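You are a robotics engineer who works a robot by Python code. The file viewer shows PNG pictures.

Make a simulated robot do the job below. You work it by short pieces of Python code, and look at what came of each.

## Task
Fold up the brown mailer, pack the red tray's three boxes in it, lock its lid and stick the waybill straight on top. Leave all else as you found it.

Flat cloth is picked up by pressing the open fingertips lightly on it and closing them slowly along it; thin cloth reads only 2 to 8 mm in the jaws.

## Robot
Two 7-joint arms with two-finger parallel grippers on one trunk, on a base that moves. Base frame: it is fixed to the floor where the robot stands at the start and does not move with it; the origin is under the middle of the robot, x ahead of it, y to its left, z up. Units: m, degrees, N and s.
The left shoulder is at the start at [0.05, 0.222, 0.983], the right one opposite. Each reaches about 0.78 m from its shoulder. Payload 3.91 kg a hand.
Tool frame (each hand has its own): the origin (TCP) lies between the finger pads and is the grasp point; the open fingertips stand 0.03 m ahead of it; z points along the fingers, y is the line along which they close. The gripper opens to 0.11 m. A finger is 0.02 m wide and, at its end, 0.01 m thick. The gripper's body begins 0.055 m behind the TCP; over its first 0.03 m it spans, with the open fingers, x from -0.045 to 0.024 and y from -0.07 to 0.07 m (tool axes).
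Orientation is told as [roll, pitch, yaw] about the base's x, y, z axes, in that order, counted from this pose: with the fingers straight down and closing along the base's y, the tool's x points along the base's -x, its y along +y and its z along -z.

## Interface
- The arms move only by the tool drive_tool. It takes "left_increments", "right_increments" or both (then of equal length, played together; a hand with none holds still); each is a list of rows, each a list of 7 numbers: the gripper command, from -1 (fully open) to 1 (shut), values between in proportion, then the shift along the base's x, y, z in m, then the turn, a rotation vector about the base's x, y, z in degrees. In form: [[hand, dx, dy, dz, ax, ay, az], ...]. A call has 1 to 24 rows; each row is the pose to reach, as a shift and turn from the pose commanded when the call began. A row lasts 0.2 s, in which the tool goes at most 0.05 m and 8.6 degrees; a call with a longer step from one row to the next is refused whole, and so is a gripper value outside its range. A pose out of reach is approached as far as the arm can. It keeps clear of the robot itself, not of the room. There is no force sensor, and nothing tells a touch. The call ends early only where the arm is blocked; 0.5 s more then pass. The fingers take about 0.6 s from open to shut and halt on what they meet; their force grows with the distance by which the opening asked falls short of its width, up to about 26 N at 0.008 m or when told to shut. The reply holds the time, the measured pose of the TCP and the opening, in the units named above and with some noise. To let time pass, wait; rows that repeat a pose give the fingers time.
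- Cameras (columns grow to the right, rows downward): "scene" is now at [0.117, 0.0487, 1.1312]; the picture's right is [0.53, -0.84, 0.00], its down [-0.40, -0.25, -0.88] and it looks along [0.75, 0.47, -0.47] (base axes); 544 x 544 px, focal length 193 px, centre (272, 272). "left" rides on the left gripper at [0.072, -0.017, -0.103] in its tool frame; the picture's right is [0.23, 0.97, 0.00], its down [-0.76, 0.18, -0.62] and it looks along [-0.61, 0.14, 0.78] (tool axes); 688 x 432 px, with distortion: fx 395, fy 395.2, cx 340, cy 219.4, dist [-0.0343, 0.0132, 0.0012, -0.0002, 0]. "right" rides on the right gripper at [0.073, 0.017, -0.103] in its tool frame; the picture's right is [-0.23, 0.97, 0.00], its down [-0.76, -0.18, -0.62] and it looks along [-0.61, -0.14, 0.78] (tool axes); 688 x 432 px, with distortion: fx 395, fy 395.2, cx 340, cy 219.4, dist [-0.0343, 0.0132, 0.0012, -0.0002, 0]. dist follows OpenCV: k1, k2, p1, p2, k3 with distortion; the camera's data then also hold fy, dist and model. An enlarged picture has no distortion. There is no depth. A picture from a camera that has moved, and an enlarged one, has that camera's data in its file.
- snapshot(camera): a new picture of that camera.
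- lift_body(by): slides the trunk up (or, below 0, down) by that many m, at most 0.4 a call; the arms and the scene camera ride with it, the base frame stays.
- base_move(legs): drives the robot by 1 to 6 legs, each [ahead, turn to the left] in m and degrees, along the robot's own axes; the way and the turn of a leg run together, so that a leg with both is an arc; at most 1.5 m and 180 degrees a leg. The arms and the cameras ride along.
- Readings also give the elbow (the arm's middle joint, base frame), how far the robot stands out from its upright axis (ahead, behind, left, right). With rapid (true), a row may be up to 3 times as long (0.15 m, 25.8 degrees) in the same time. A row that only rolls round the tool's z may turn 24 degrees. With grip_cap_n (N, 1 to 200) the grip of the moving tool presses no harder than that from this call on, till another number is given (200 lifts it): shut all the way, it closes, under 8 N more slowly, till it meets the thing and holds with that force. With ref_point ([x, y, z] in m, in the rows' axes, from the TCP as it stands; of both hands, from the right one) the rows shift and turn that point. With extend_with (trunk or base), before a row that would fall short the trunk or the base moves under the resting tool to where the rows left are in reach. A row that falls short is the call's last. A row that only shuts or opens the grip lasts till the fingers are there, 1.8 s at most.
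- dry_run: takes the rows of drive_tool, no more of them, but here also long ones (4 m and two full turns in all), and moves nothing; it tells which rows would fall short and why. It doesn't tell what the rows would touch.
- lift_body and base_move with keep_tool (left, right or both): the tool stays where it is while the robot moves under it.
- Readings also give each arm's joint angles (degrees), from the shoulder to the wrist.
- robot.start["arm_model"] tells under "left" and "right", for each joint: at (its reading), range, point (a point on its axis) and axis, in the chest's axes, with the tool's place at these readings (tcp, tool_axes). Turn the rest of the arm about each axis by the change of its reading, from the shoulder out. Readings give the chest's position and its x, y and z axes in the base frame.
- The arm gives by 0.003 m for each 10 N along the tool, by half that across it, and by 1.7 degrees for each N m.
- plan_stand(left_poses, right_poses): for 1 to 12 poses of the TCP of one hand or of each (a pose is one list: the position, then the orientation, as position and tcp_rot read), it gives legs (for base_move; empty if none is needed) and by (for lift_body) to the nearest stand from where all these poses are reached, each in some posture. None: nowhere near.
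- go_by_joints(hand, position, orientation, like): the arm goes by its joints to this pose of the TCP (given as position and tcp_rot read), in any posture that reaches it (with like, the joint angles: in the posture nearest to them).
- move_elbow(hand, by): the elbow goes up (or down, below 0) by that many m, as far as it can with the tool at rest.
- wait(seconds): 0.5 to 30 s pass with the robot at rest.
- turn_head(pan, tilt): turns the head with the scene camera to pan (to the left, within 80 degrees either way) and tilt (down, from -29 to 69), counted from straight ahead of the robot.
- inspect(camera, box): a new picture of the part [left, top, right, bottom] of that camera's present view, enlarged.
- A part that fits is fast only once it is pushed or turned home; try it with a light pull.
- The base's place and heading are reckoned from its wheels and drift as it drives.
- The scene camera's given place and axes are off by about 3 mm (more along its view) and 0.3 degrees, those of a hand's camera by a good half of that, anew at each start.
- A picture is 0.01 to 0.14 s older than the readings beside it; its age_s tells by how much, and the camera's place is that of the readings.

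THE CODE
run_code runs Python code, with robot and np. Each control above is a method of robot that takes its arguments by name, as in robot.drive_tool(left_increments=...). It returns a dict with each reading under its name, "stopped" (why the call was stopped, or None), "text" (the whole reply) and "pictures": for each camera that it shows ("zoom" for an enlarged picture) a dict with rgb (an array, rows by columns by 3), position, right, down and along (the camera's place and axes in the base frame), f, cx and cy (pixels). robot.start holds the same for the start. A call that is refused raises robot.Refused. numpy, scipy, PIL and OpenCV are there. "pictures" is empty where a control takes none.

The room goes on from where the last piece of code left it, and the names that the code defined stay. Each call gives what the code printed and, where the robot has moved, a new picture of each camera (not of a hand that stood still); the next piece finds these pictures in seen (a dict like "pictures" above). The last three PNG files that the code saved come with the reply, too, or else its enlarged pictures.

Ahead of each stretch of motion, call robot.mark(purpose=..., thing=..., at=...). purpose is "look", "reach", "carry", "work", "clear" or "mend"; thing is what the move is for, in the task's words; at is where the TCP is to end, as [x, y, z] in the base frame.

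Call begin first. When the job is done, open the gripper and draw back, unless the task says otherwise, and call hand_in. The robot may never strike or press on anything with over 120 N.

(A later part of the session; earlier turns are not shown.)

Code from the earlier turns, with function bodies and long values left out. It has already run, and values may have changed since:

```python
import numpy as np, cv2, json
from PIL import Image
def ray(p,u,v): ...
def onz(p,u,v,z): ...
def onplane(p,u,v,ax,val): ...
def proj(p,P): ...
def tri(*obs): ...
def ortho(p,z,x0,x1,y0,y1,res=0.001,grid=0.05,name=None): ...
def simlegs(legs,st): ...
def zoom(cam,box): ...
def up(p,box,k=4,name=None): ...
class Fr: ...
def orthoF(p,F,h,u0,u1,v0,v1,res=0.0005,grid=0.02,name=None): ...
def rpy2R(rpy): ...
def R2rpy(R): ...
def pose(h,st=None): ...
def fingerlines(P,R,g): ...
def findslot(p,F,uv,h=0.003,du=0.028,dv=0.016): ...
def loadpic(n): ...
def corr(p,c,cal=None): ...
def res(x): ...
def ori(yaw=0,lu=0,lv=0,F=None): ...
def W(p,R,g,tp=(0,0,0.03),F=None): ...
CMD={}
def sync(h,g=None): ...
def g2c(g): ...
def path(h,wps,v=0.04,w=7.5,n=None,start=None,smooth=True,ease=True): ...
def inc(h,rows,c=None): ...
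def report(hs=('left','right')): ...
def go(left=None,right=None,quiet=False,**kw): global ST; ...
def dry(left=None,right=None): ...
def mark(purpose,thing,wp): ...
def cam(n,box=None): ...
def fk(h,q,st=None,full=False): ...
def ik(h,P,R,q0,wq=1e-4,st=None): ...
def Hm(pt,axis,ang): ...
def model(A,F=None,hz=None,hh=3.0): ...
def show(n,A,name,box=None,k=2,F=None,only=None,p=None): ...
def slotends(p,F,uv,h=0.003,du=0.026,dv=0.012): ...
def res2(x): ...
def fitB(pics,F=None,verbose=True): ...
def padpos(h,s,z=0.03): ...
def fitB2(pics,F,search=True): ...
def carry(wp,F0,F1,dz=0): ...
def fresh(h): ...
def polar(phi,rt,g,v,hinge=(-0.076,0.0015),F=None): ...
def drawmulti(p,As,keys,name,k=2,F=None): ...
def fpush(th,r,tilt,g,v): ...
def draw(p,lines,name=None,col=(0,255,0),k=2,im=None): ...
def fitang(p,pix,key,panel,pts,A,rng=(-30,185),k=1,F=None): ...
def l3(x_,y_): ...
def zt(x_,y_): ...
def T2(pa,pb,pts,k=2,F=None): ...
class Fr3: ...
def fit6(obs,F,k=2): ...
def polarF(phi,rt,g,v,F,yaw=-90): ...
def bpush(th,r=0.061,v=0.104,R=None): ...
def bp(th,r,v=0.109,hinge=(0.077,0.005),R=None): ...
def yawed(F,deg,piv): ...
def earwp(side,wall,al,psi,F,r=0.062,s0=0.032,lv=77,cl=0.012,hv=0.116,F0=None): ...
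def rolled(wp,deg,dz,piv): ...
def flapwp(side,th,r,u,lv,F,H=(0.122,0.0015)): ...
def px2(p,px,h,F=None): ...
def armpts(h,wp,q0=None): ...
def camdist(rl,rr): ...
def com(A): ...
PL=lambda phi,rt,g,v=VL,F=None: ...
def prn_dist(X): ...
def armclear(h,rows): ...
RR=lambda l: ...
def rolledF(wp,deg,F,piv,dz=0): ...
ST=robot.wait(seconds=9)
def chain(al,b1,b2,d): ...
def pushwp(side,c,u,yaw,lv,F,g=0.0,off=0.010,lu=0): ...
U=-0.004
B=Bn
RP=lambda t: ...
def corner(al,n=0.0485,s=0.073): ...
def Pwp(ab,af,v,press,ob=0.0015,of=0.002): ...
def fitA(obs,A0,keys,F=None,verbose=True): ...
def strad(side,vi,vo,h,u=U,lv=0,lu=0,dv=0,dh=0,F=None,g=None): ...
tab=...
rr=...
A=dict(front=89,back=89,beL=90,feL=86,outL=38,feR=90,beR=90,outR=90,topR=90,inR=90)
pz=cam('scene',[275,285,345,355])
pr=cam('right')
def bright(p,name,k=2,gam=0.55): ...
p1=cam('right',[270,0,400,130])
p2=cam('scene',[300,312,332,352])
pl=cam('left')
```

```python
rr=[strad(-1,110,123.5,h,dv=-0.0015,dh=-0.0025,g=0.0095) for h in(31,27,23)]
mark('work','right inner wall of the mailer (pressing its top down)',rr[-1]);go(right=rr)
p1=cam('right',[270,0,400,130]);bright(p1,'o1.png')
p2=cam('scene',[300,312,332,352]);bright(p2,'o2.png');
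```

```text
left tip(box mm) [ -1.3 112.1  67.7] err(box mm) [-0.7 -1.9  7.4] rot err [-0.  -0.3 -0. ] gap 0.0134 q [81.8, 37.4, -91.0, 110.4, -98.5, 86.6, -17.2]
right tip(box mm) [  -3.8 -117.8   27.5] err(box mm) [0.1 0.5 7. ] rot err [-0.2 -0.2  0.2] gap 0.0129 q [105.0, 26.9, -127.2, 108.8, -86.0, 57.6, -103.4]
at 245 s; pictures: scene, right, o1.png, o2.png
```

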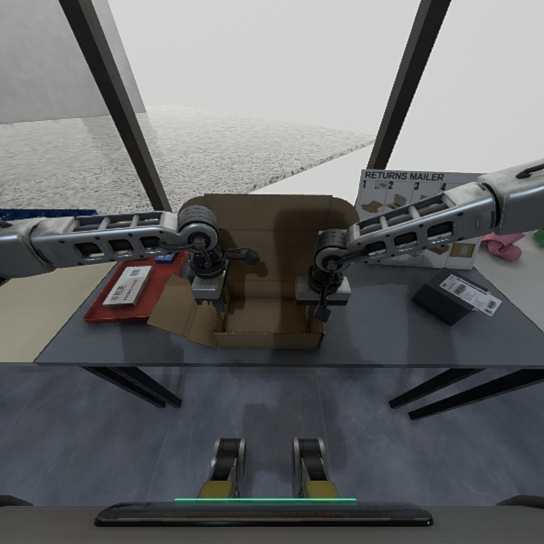

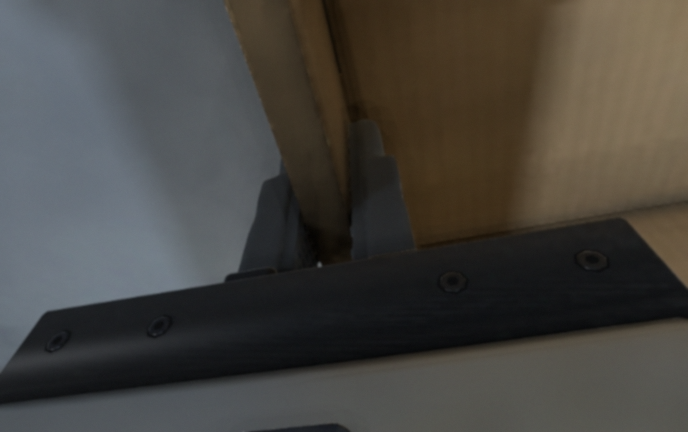

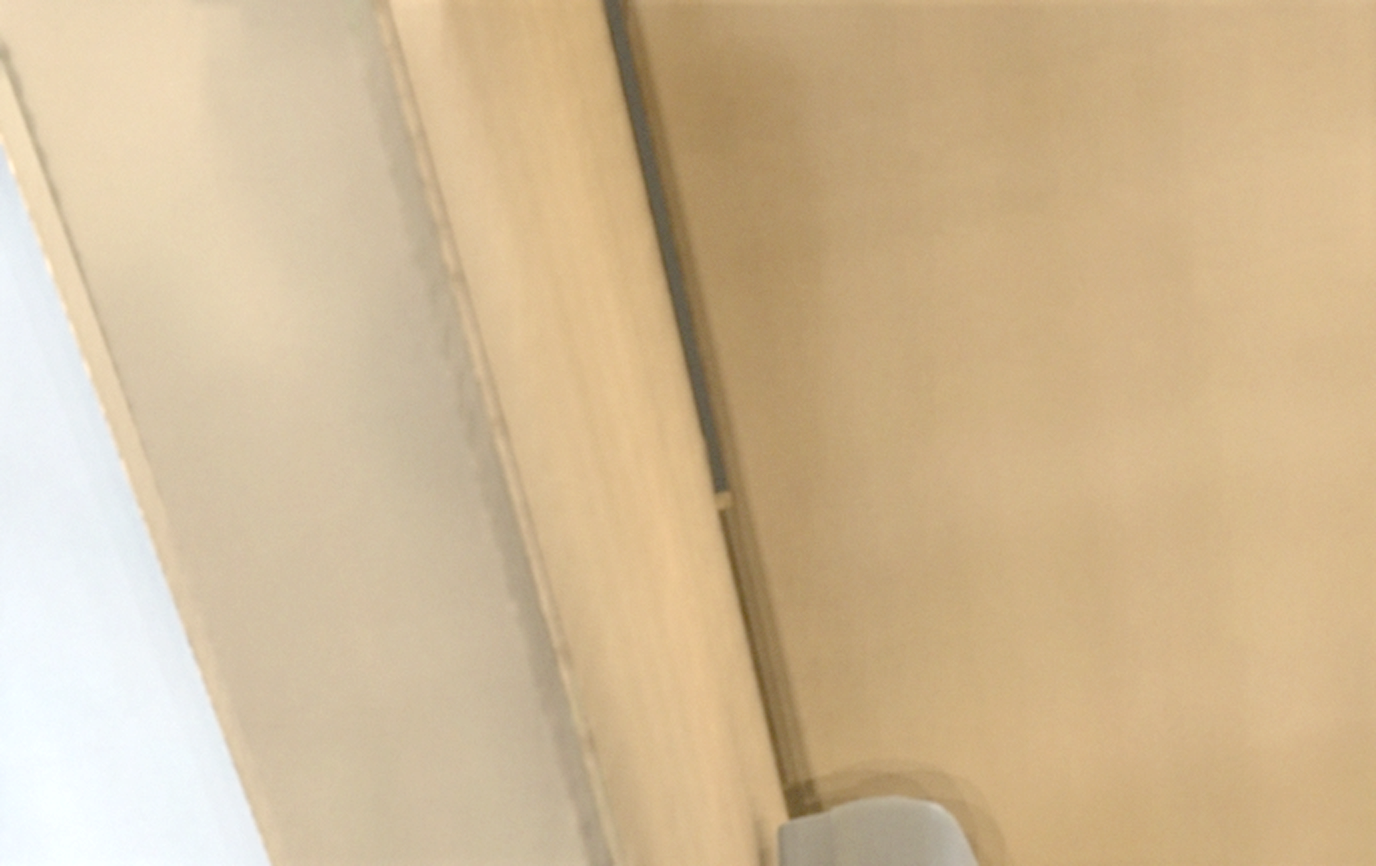

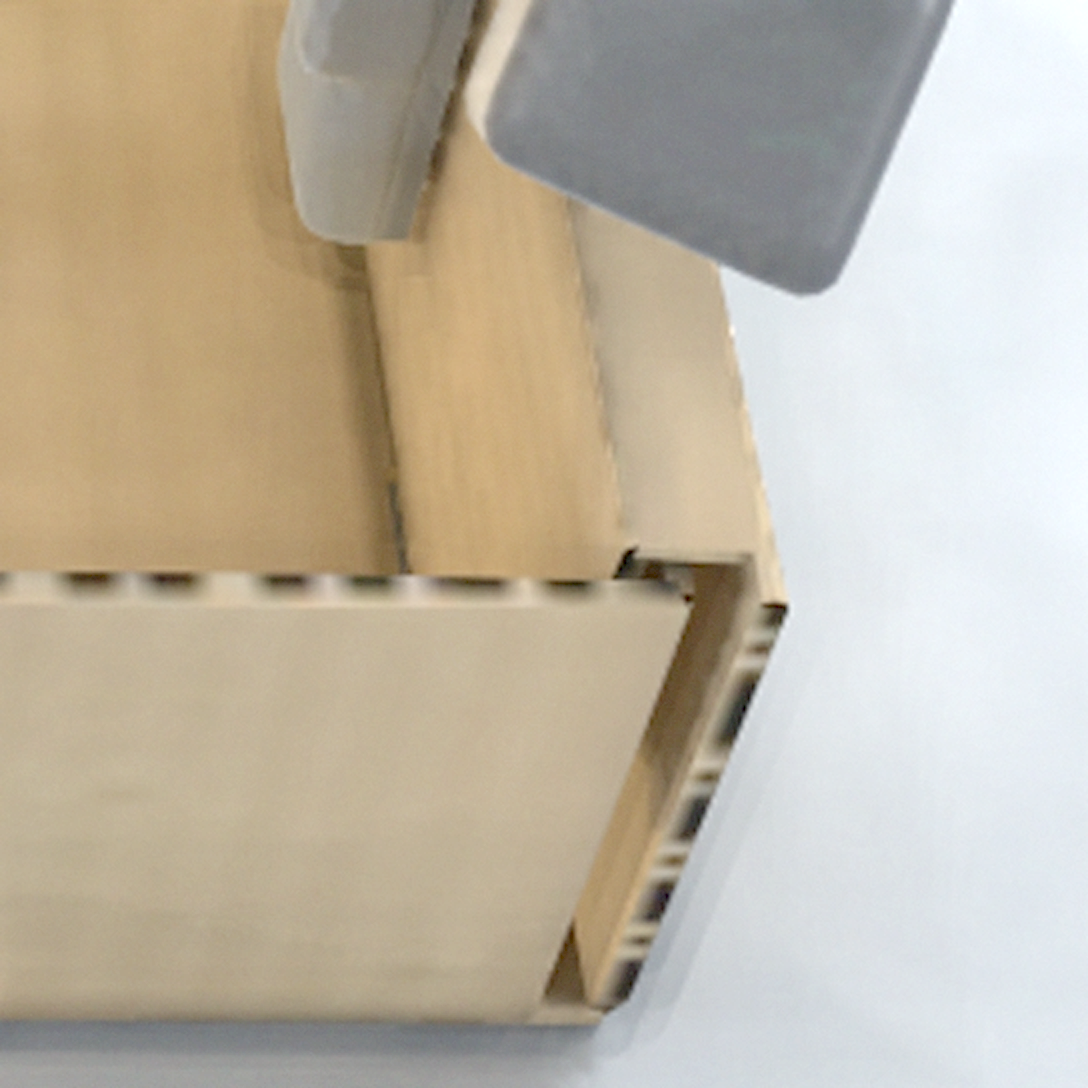

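```python
rr=[strad(-1,103,130,28,dv=-0.0015,dh=-0.0025)]*2
mark('work','right inner wall of the mailer (checking that it holds)',rr[-1]);go(right=rr)
p1=cam('right',[270,0,400,130]);bright(p1,'o1.png')
p2=cam('scene',[300,312,332,352]);bright(p2,'o2.png');
```

```text
left tip(box mm) [ -1.2 112.2  67.6] err(box mm) [-0.6 -1.8  7.3] rot err [ 0.  -0.4  0.1] gap 0.0134 q [81.9, 37.4, -91.0, 110.4, -98.4, 86.7, -17.2]
right tip(box mm) [  -3.8 -116.1   26.3] err(box mm) [0.2 2.1 0.8] rot err [-0.3 -0.1 -0.2] gap 0.027 q [105.0, 26.8, -127.2, 109.0, -86.1, 57.6, -102.6]
at 245 s; pictures: scene, right, o1.png, o2.png
```

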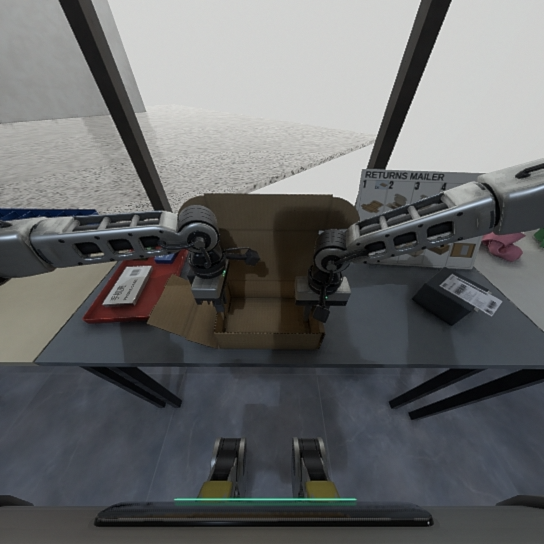

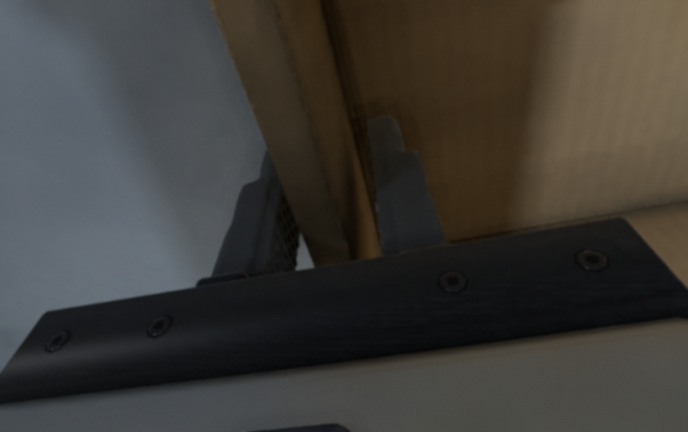

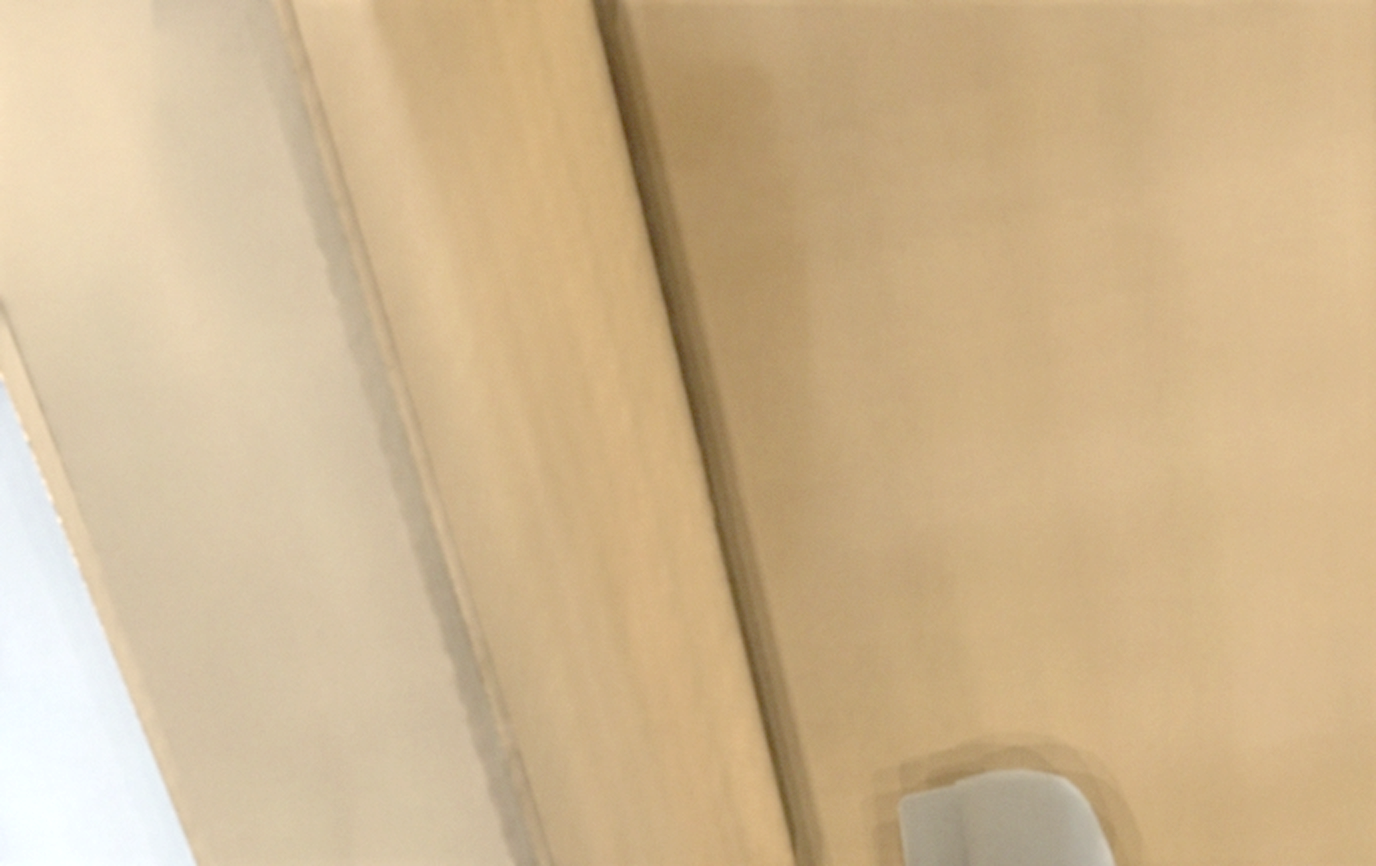

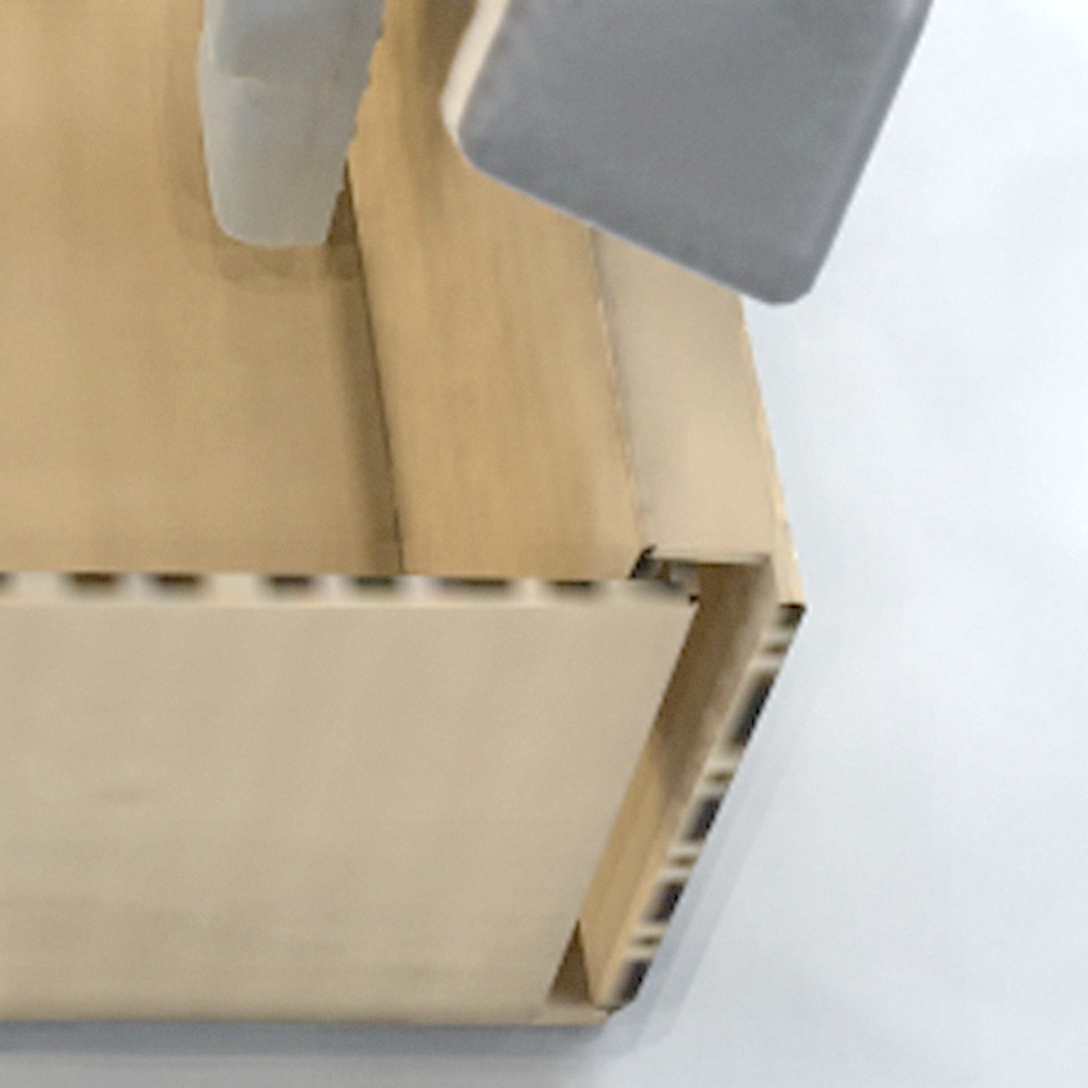

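```python
rh=[strad(-1,110,123.5,28,dv=-0.002,dh=-0.001,g=0.006)]*2
wl=[W([-0.001,0.116,0.085],RP(0),0.012),W([-0.003,0.15,0.122],ori(72,0,8),0.0),W([-0.004,0.215,0.14],ori(45,0,22),0),W([-0.004,0.268,0.128],ori(20,0,36),0),W([-0.004,0.272,0.092],ori(4,0,42),0),W([-0.004,0.246,0.074],ori(0,0,42),0)]
r1=path('left',wl,v=[0.015,0.035,0.04,0.04,0.03,0.02],w=8.3)
seq=[(42,1,1,.052,42),(52,3,3,.051,40),(63,4,4,.050,36),(75,4,4,.050,31),(86,5,5,.050,25),(91,10,10,.050,20),(91,18,18,.051,15),(91,26,26,.053,11),(91,34,34,.055,7)]
w3=[pushwp(1,chain(a,b1,b2,d)[0],U,0,l,B) for a,b1,b2,d,l in seq]
r2=path('left',w3,v=[0.02]*6+[0.014]*3,start=r1[-1])
print(len(r1),len(r2));dry(left=[CMD['left']]*2+r1+r2,right=rh)
mark('reach','left side flap of the mailer',r1[-1]);go(left=[CMD['left']]*2+r1,right=rh)
A=dict(front=87,back=87,beL=88,feL=86,outL=42,feR=90,beR=90,outR=89,topR=90,inR=90)
ps=show('scene',A,'o1.png',box=[130,200,360,430]);pl=show('left',A,'o2.png')
```

```text
15 12
every row is in reach
left tip(box mm) [ -4.4 244.6  71.7] err(box mm) [-0.3 -1.5 -2.2] rot err [ 0.2 -0.  -0.1] gap 0.0 q [61.7, 74.6, -77.0, 100.7, -57.9, 63.5, -169.1]
right tip(box mm) [  -4.5 -117.3   28.8] err(box mm) [-0.6  1.5  1.8] rot err [-0.  -0.2 -0.2] gap 0.0126 q [104.7, 27.1, -127.4, 109.0, -86.6, 57.2, -102.7]
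at 249 s; pictures: scene, right, left, o1.png, o2.png
```

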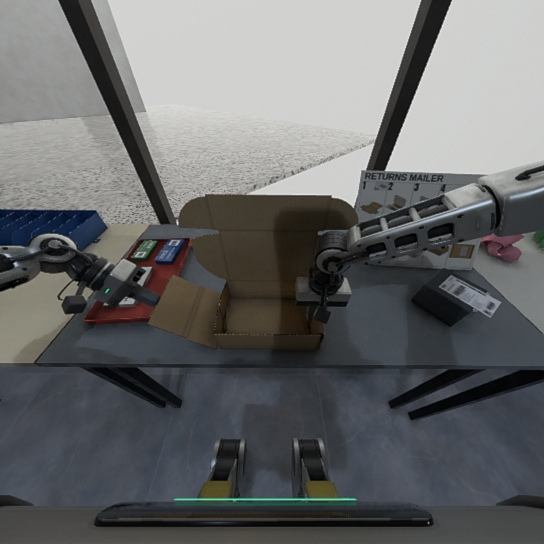

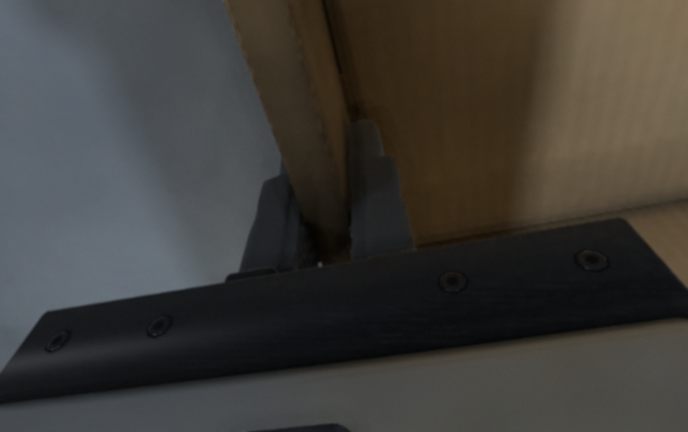

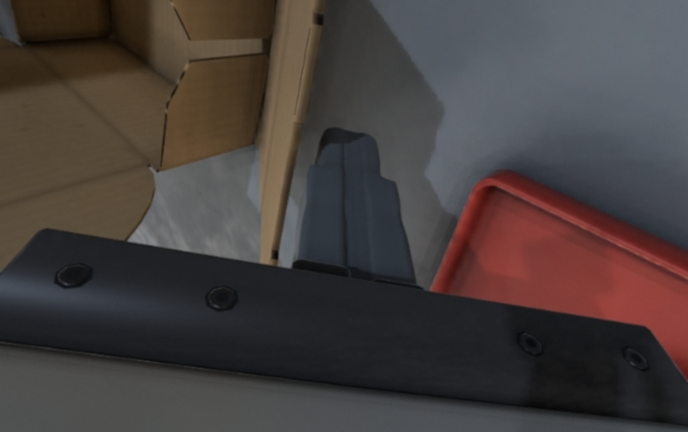

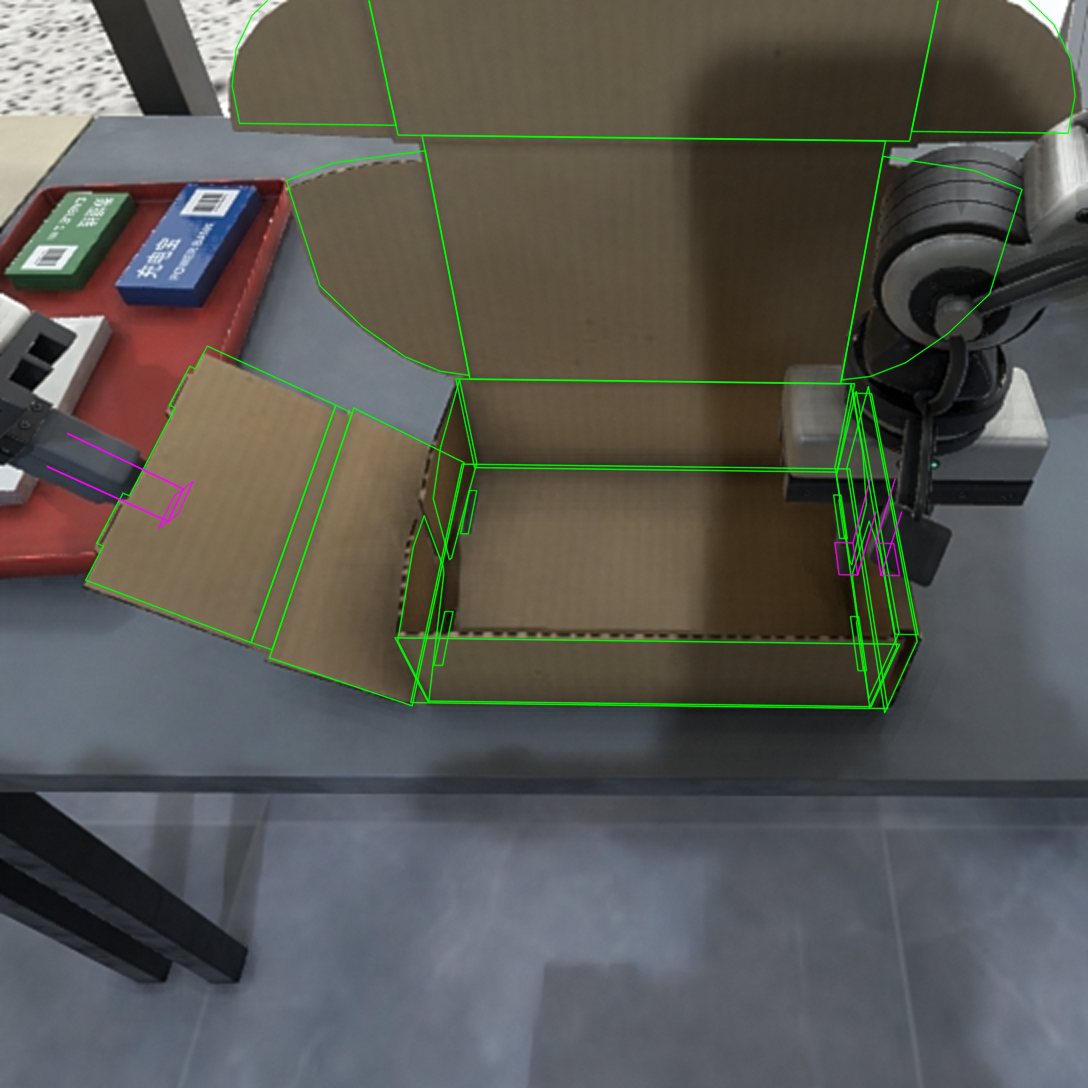

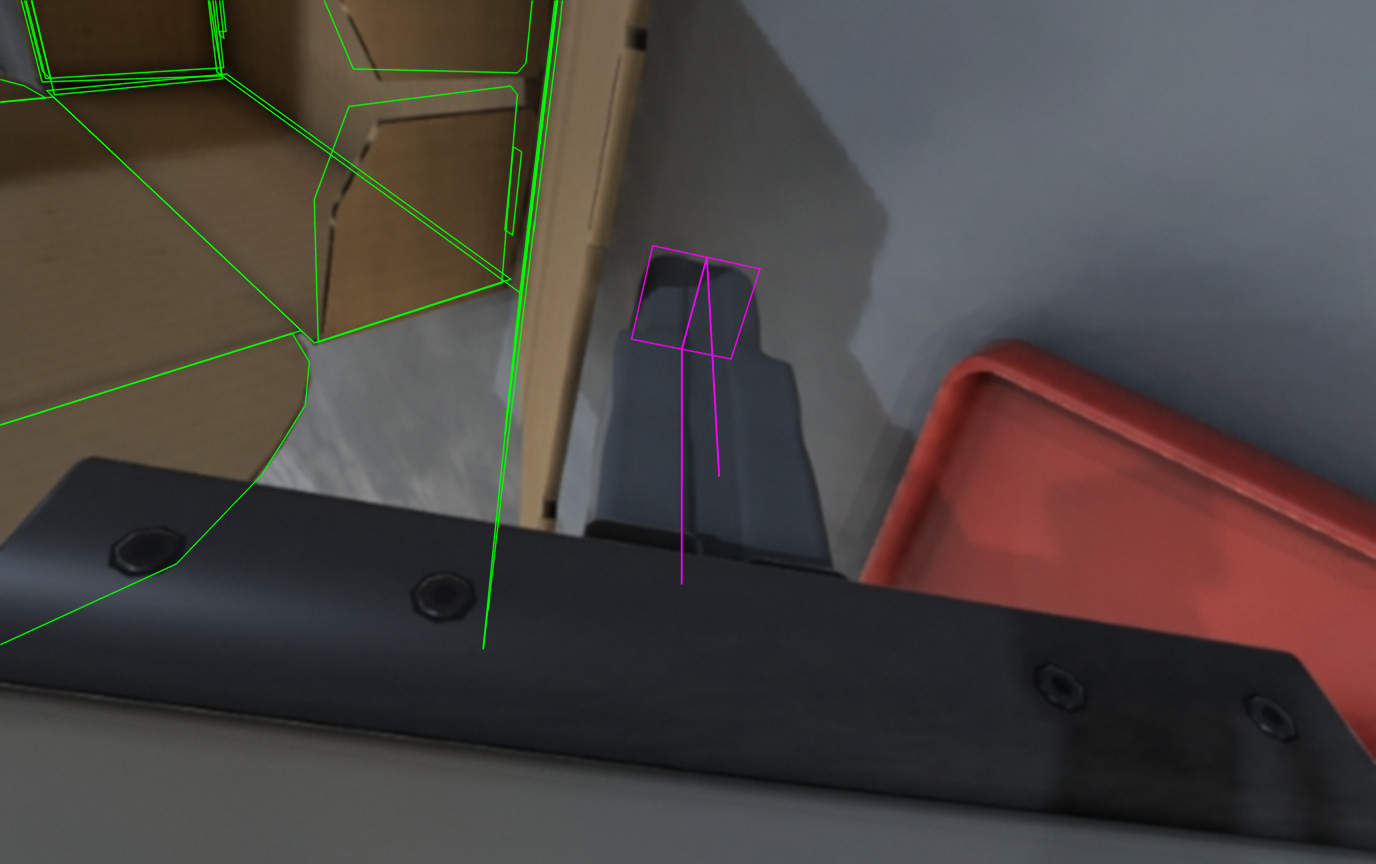

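```python
mark('work','left side wall of the mailer',r2[-1]);go(left=r2)
A=dict(front=88,back=88,beL=90,feL=90,outL=91,topL=34,inL=34,feR=90,beR=90,outR=89,topR=90,inR=90)
ps=show('scene',A,'o1.png',box=[180,230,350,400]);pl=show('left',A,'o2.png')
```

```text
left tip(box mm) [ -4.5  73.8 108.4] err(box mm) [-0.7 -0.   1.4] rot err [ 0.2 -0.3 -0. ] gap 0.0 q [84.2, 35.5, -87.1, 111.2, -92.9, 84.6, -105.0]
right tip(box mm) [  -4.8 -117.8   28.6] err(box mm) [-0.9  1.2  1.6] rot err [-0.3 -0.2  0.4] gap 0.0126 q [104.8, 27.0, -127.5, 109.1, -86.7, 57.3, -103.0]
at 252 s; pictures: scene, left, o1.png, o2.png
```

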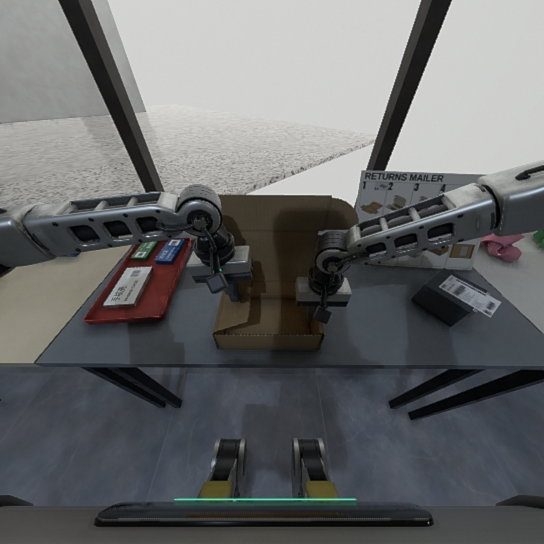

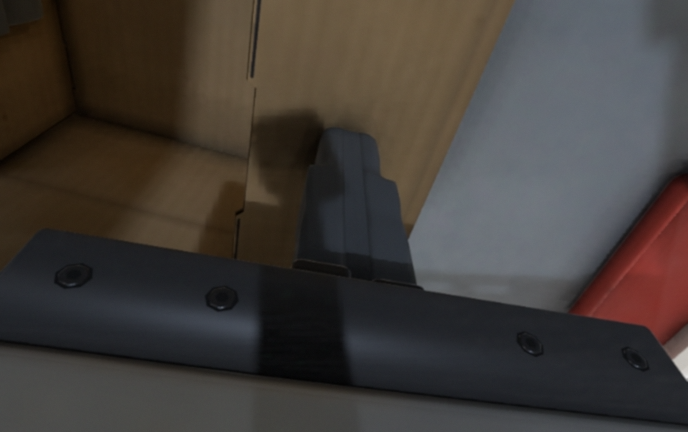

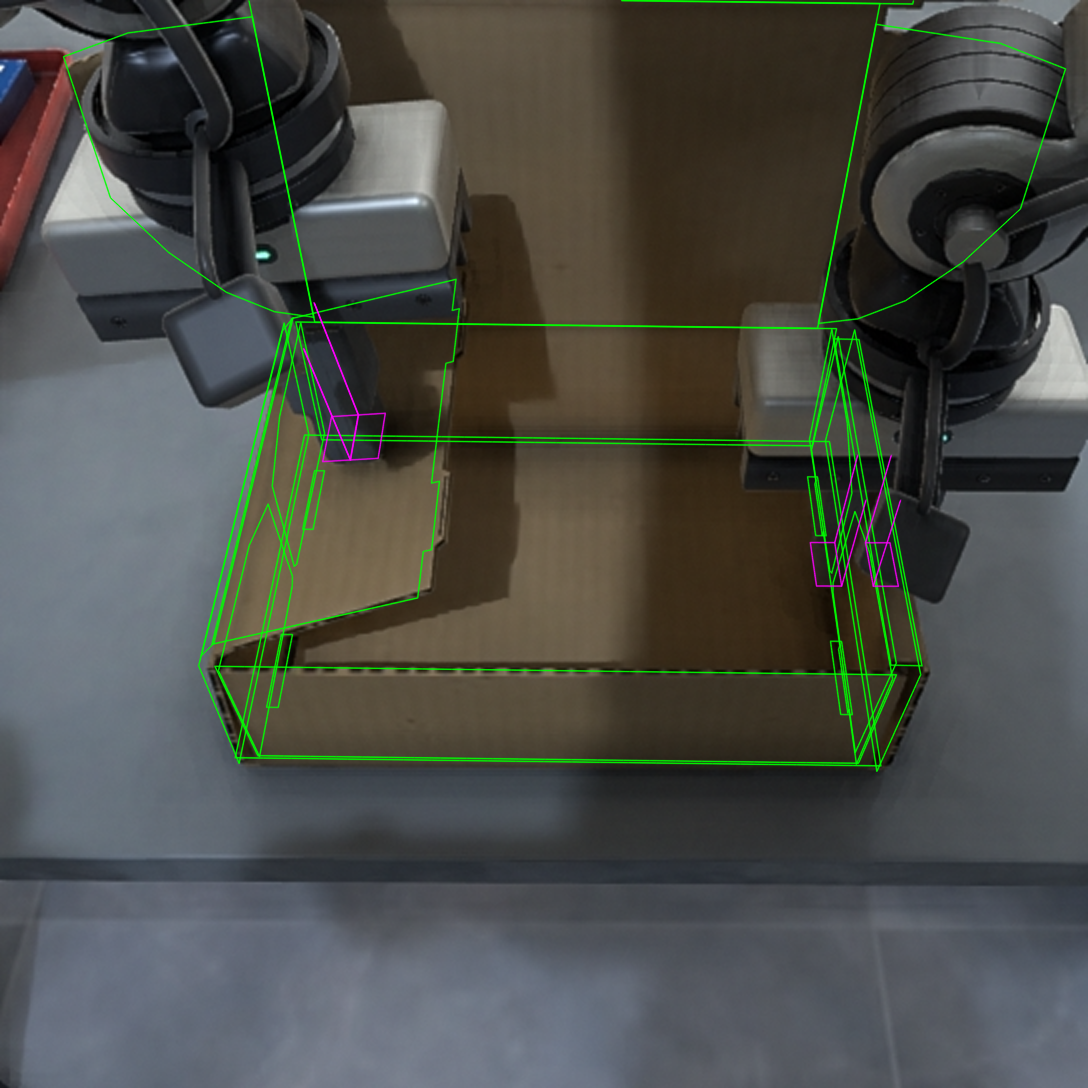

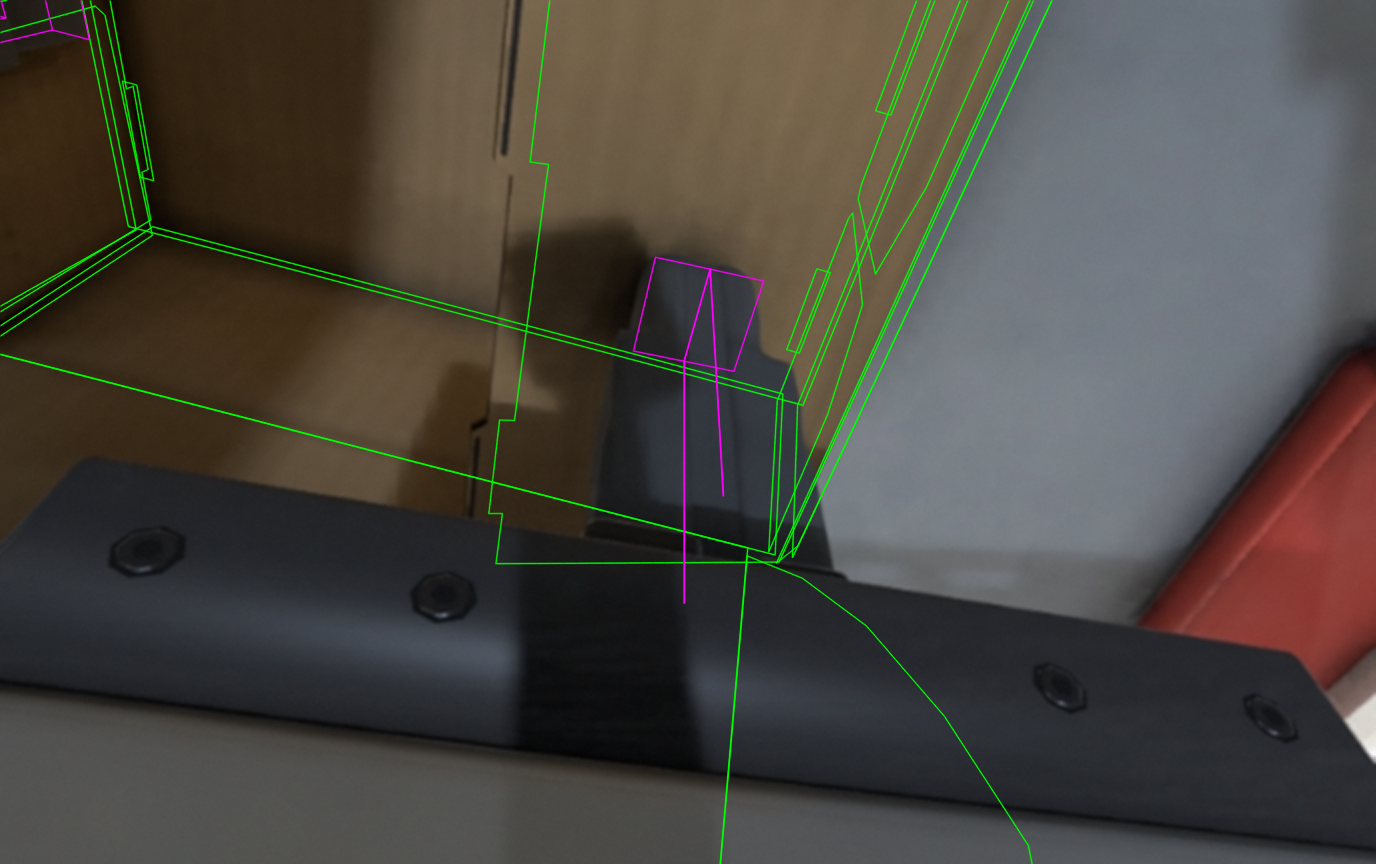

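```python
tab=[(68,100,105,4),(63,127,100,1),(62,130,91,0),(62,130,79,0),(63,129,67,0),(67,128,55,0),(74,127,45,0),(84,126,38,0),(94,125.5,35,0),(103,125,35,0),(109,124,36,0)]
k_=dict(dv=-0.001,dh=-0.001)
rl=[strad(1,a,b,h,lv=l,**k_) for a,b,h,l in tab]+[strad(1,110,123.5,36,g=0.0095,**k_)]*3
mark('work','left inner wall of the mailer',rl[-1]);go(left=rl)
p1=cam('left',[290,0,420,130]);bright(p1,'o1.png')
rl=[strad(1,110,123.5,h,g=0.0095,**k_) for h in(32,28,24)]
mark('work','left inner wall of the mailer (pressing its top down)',rl[-1]);go(left=rl)
p1=cam('left',[290,0,420,130]);bright(p1,'o2.png')
p2=cam('scene',[205,312,245,352]);bright(p2,'o3.png');
```

```text
STOPPED stopped in row 8 (left hand): the arm was blocked; the commanded pose is now the measured one
time: 253.9
left_position: [0.5985, 0.3402, 0.9076]
left_tcp_rot: [2.8, -0.1, -5.0]
left_finger_gap: 0.0529
left_joint angles: [85.7, 32.5, -93.2, 108.5, -96.0, 88.6, -104.0]
left_elbow: [0.5309, 0.6134, 1.1216]
right_position: [0.5763, 0.1303, 0.8588]
right_tcp_rot: [0.0, -0.3, -5.3]
right_finger_gap: 0.0127
right_joint angles: [105.3, 27.2, -126.9, 109.0, -85.8, 57.7, -103.1]
right_elbow: [0.48, -0.0951, 1.198]
left joints allow a turn about the tool's z of: [60.0, -280.0]
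trunk travel left (down, up): [-0.385, 0.098]
robot x, y, heading: [0.1934, 0.2718, -4.6]
stands out: [0.444, 0.293, 0.422, 0.414]
chest position: [0.193, 0.2728, 1.1406]
chest axes: [[0.9968, -0.0794, 0.0004], [0.0794, 0.9968, 0.0003], [-0.0004, -0.0003, 1.0]]
head pan, tilt: [0.0, 45.1]
stopped in row 8 (left hand): the arm was blocked; the commanded pose is now the measured one
left tip(box mm) [ 0.3 96.3 77.3] err(box mm) [  4.3 -20.9  42.3] rot err [ 2.8 -0.1  0.1] gap 0.0529 q [85.7, 32.5, -93.2, 108.5, -96.0, 88.6, -104.0]
left tip(box mm) [ -0.3 103.4  77. ] err(box mm) [  3.3 -14.1  53.9] rot err [ 3.3 -0.8  0.3] gap 0.0146 q [85.5, 33.1, -93.4, 108.8, -96.8, 88.8, -104.3]
right tip(box mm) [  -2.8 -122.8   26. ] err(box mm) [ 1.  -3.2 -1. ] rot err [-1.6 -0.3 -0.3] gap 0.0129 q [105.1, 26.8, -127.5, 108.5, -86.1, 58.6, -103.0]
at 255 s; pictures: scene, right, left, o1.png, o2.png, o3.png
```

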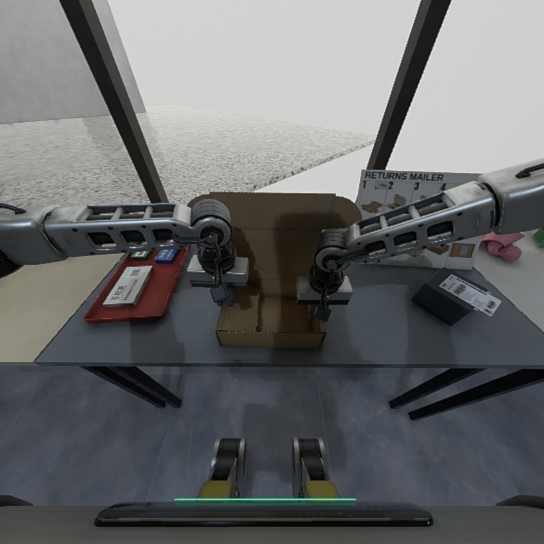

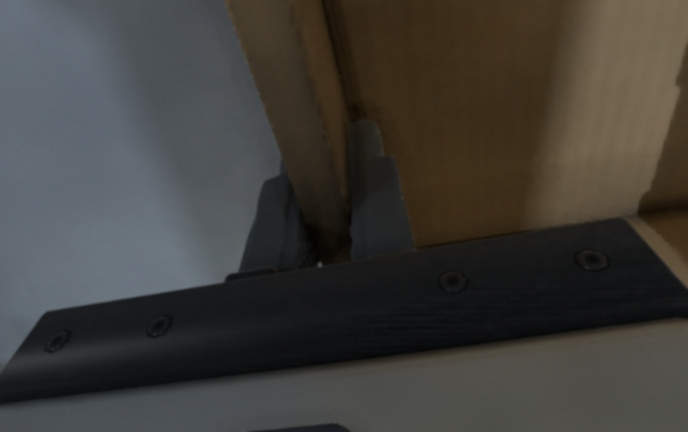

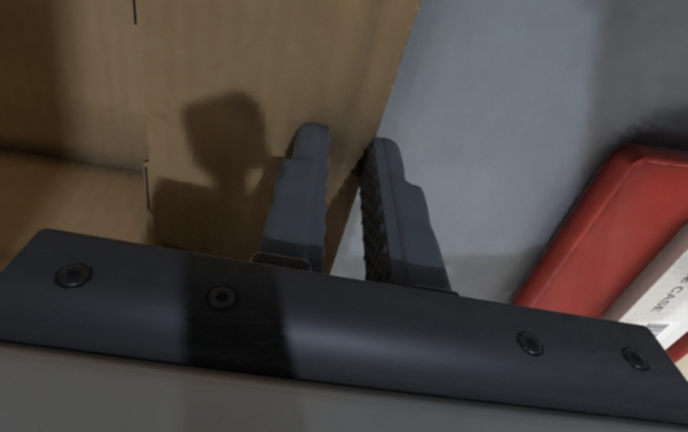

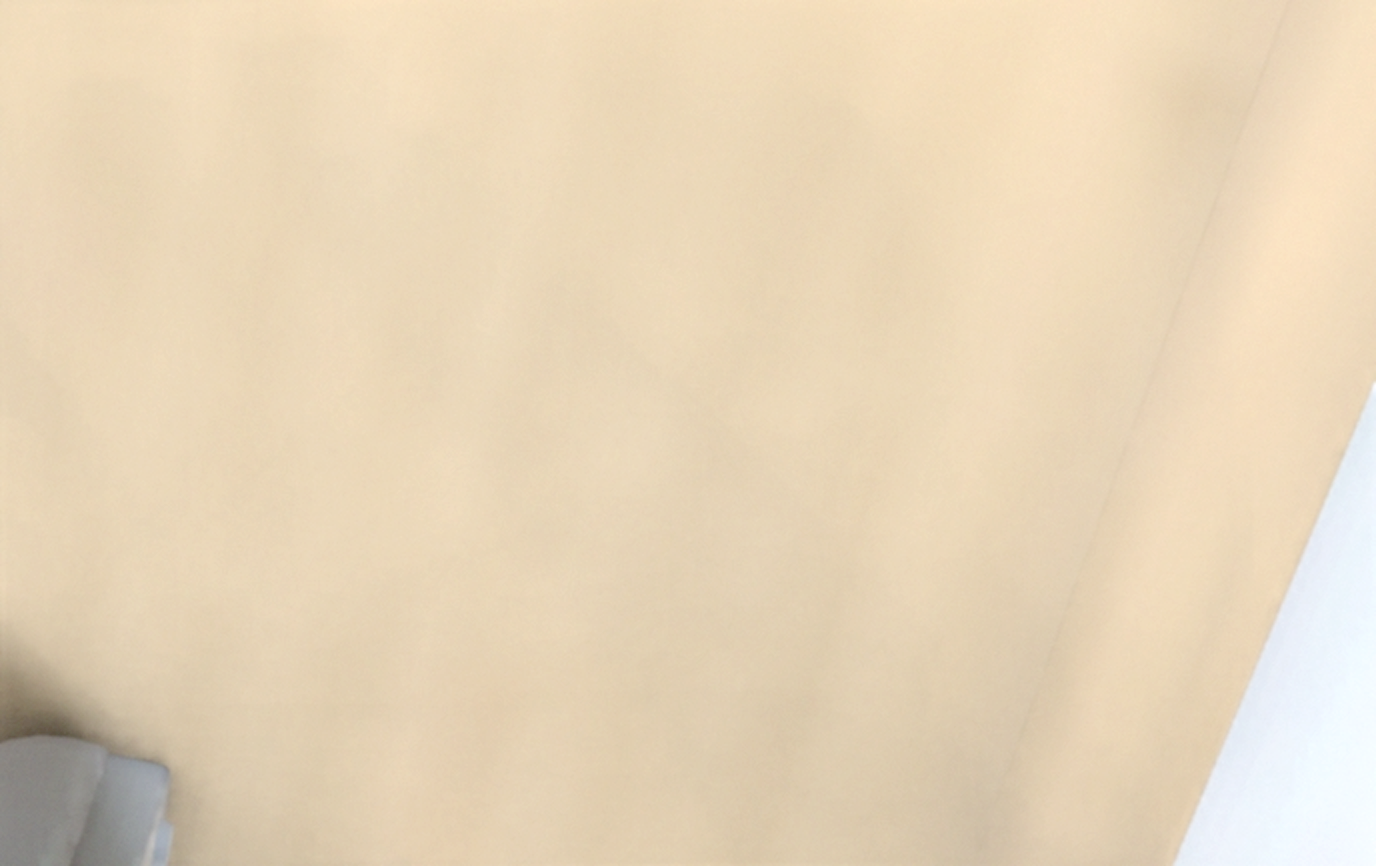

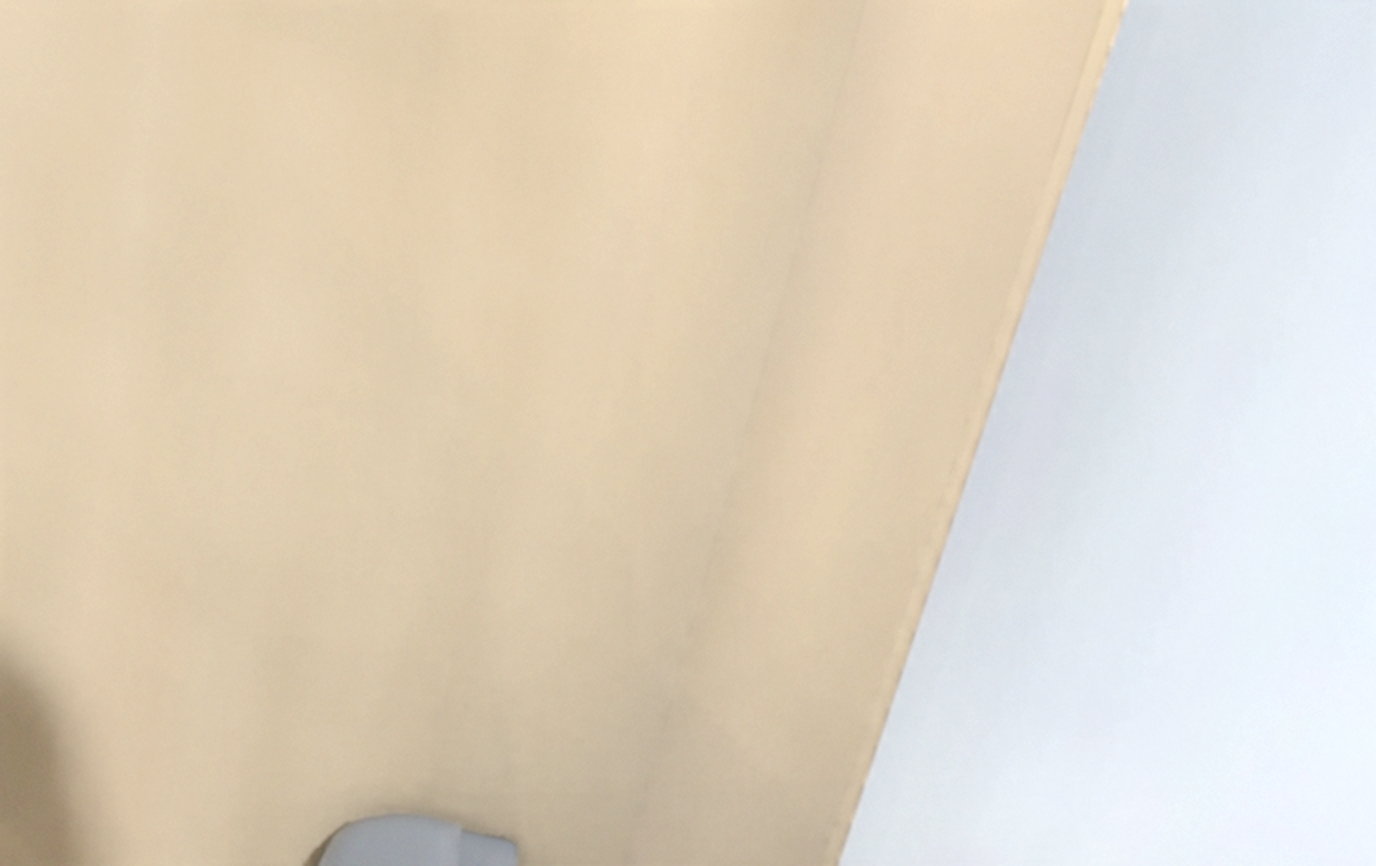

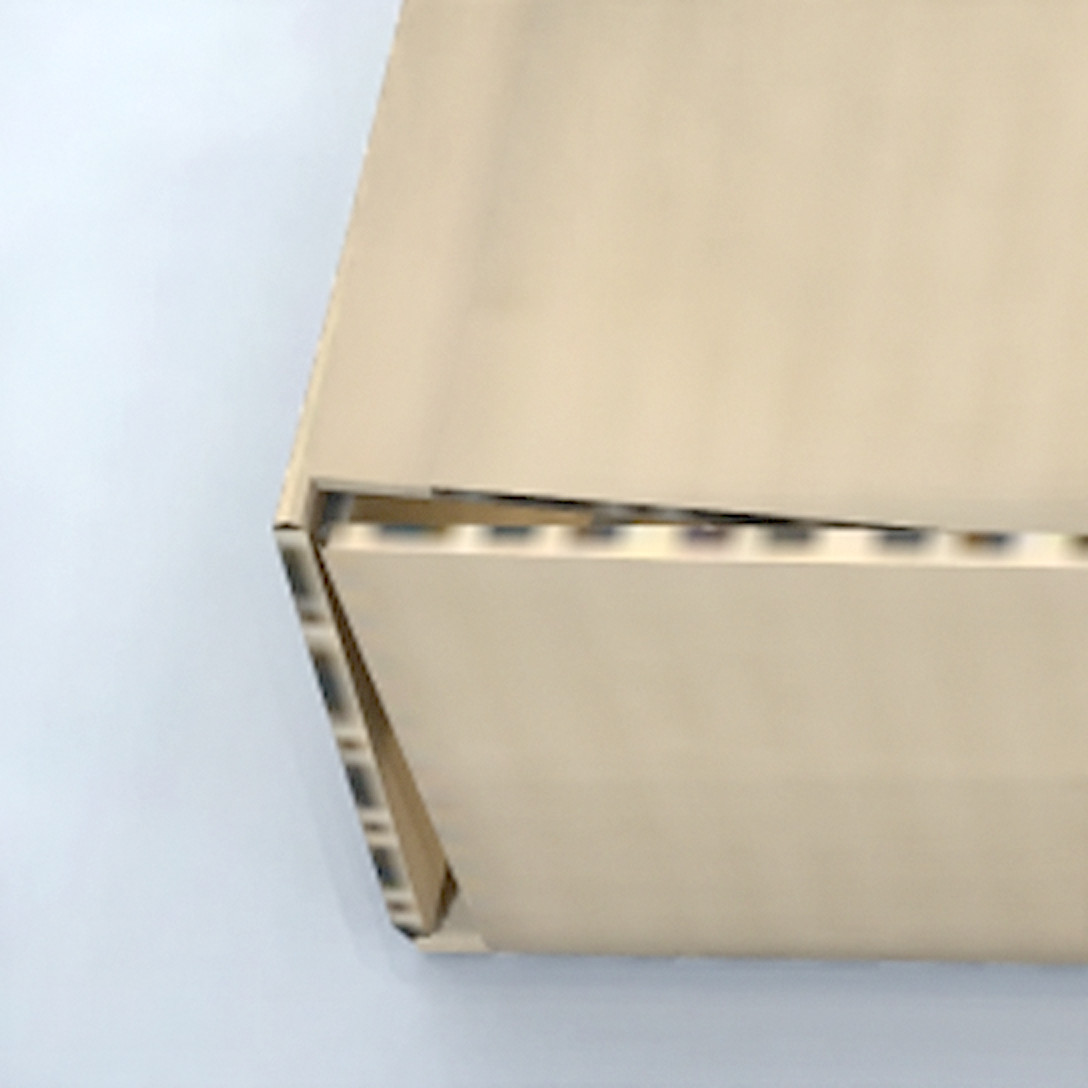

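```python
CMD['left']=(np.array([0.5985,0.3402,0.9076-0.012]),rpy2R([2.8,-0.1,-5.0]),0.0095)
rl=path('left',[strad(1,88,112,78,lv=-1.5),strad(1,76,122,86),strad(1,62,131,88)],v=0.012)
rl+=[rl[-1]]
mark('mend','left inner wall of the mailer',rl[-1]);go(left=rl)
A=dict(front=88,back=88,beL=90,feL=90,outL=91,topL=45,inL=40,feR=90,beR=90,outR=89,topR=90,inR=90)
ps=show('scene',A,'o1.png',box=[180,230,350,400]);pl=show('left',A,'o2.png')
p2=cam('scene',[205,290,265,352]);bright(p2,'o3.png');print(padpos('left',1),padpos('left',-1))
```

```text
left tip(box mm) [-4.7 97.3 85.9] err(box mm) [-1.   1.2 -2.1] rot err [-0.9 -0.6 -0. ] gap 0.0686 q [85.5, 35.6, -91.4, 111.6, -95.3, 86.6, -104.5]
right tip(box mm) [  -1.4 -116.7   28.2] err(box mm) [2.5 2.1 1.2] rot err [-0.  -0.2 -0. ] gap 0.0126 q [105.2, 27.2, -127.0, 108.9, -85.9, 57.8, -103.4]
[ -4.7 131.6  85.4] [-4.7 63.  86.4]
at 256 s; pictures: scene, right, left, o1.png, o2.png, o3.png
```

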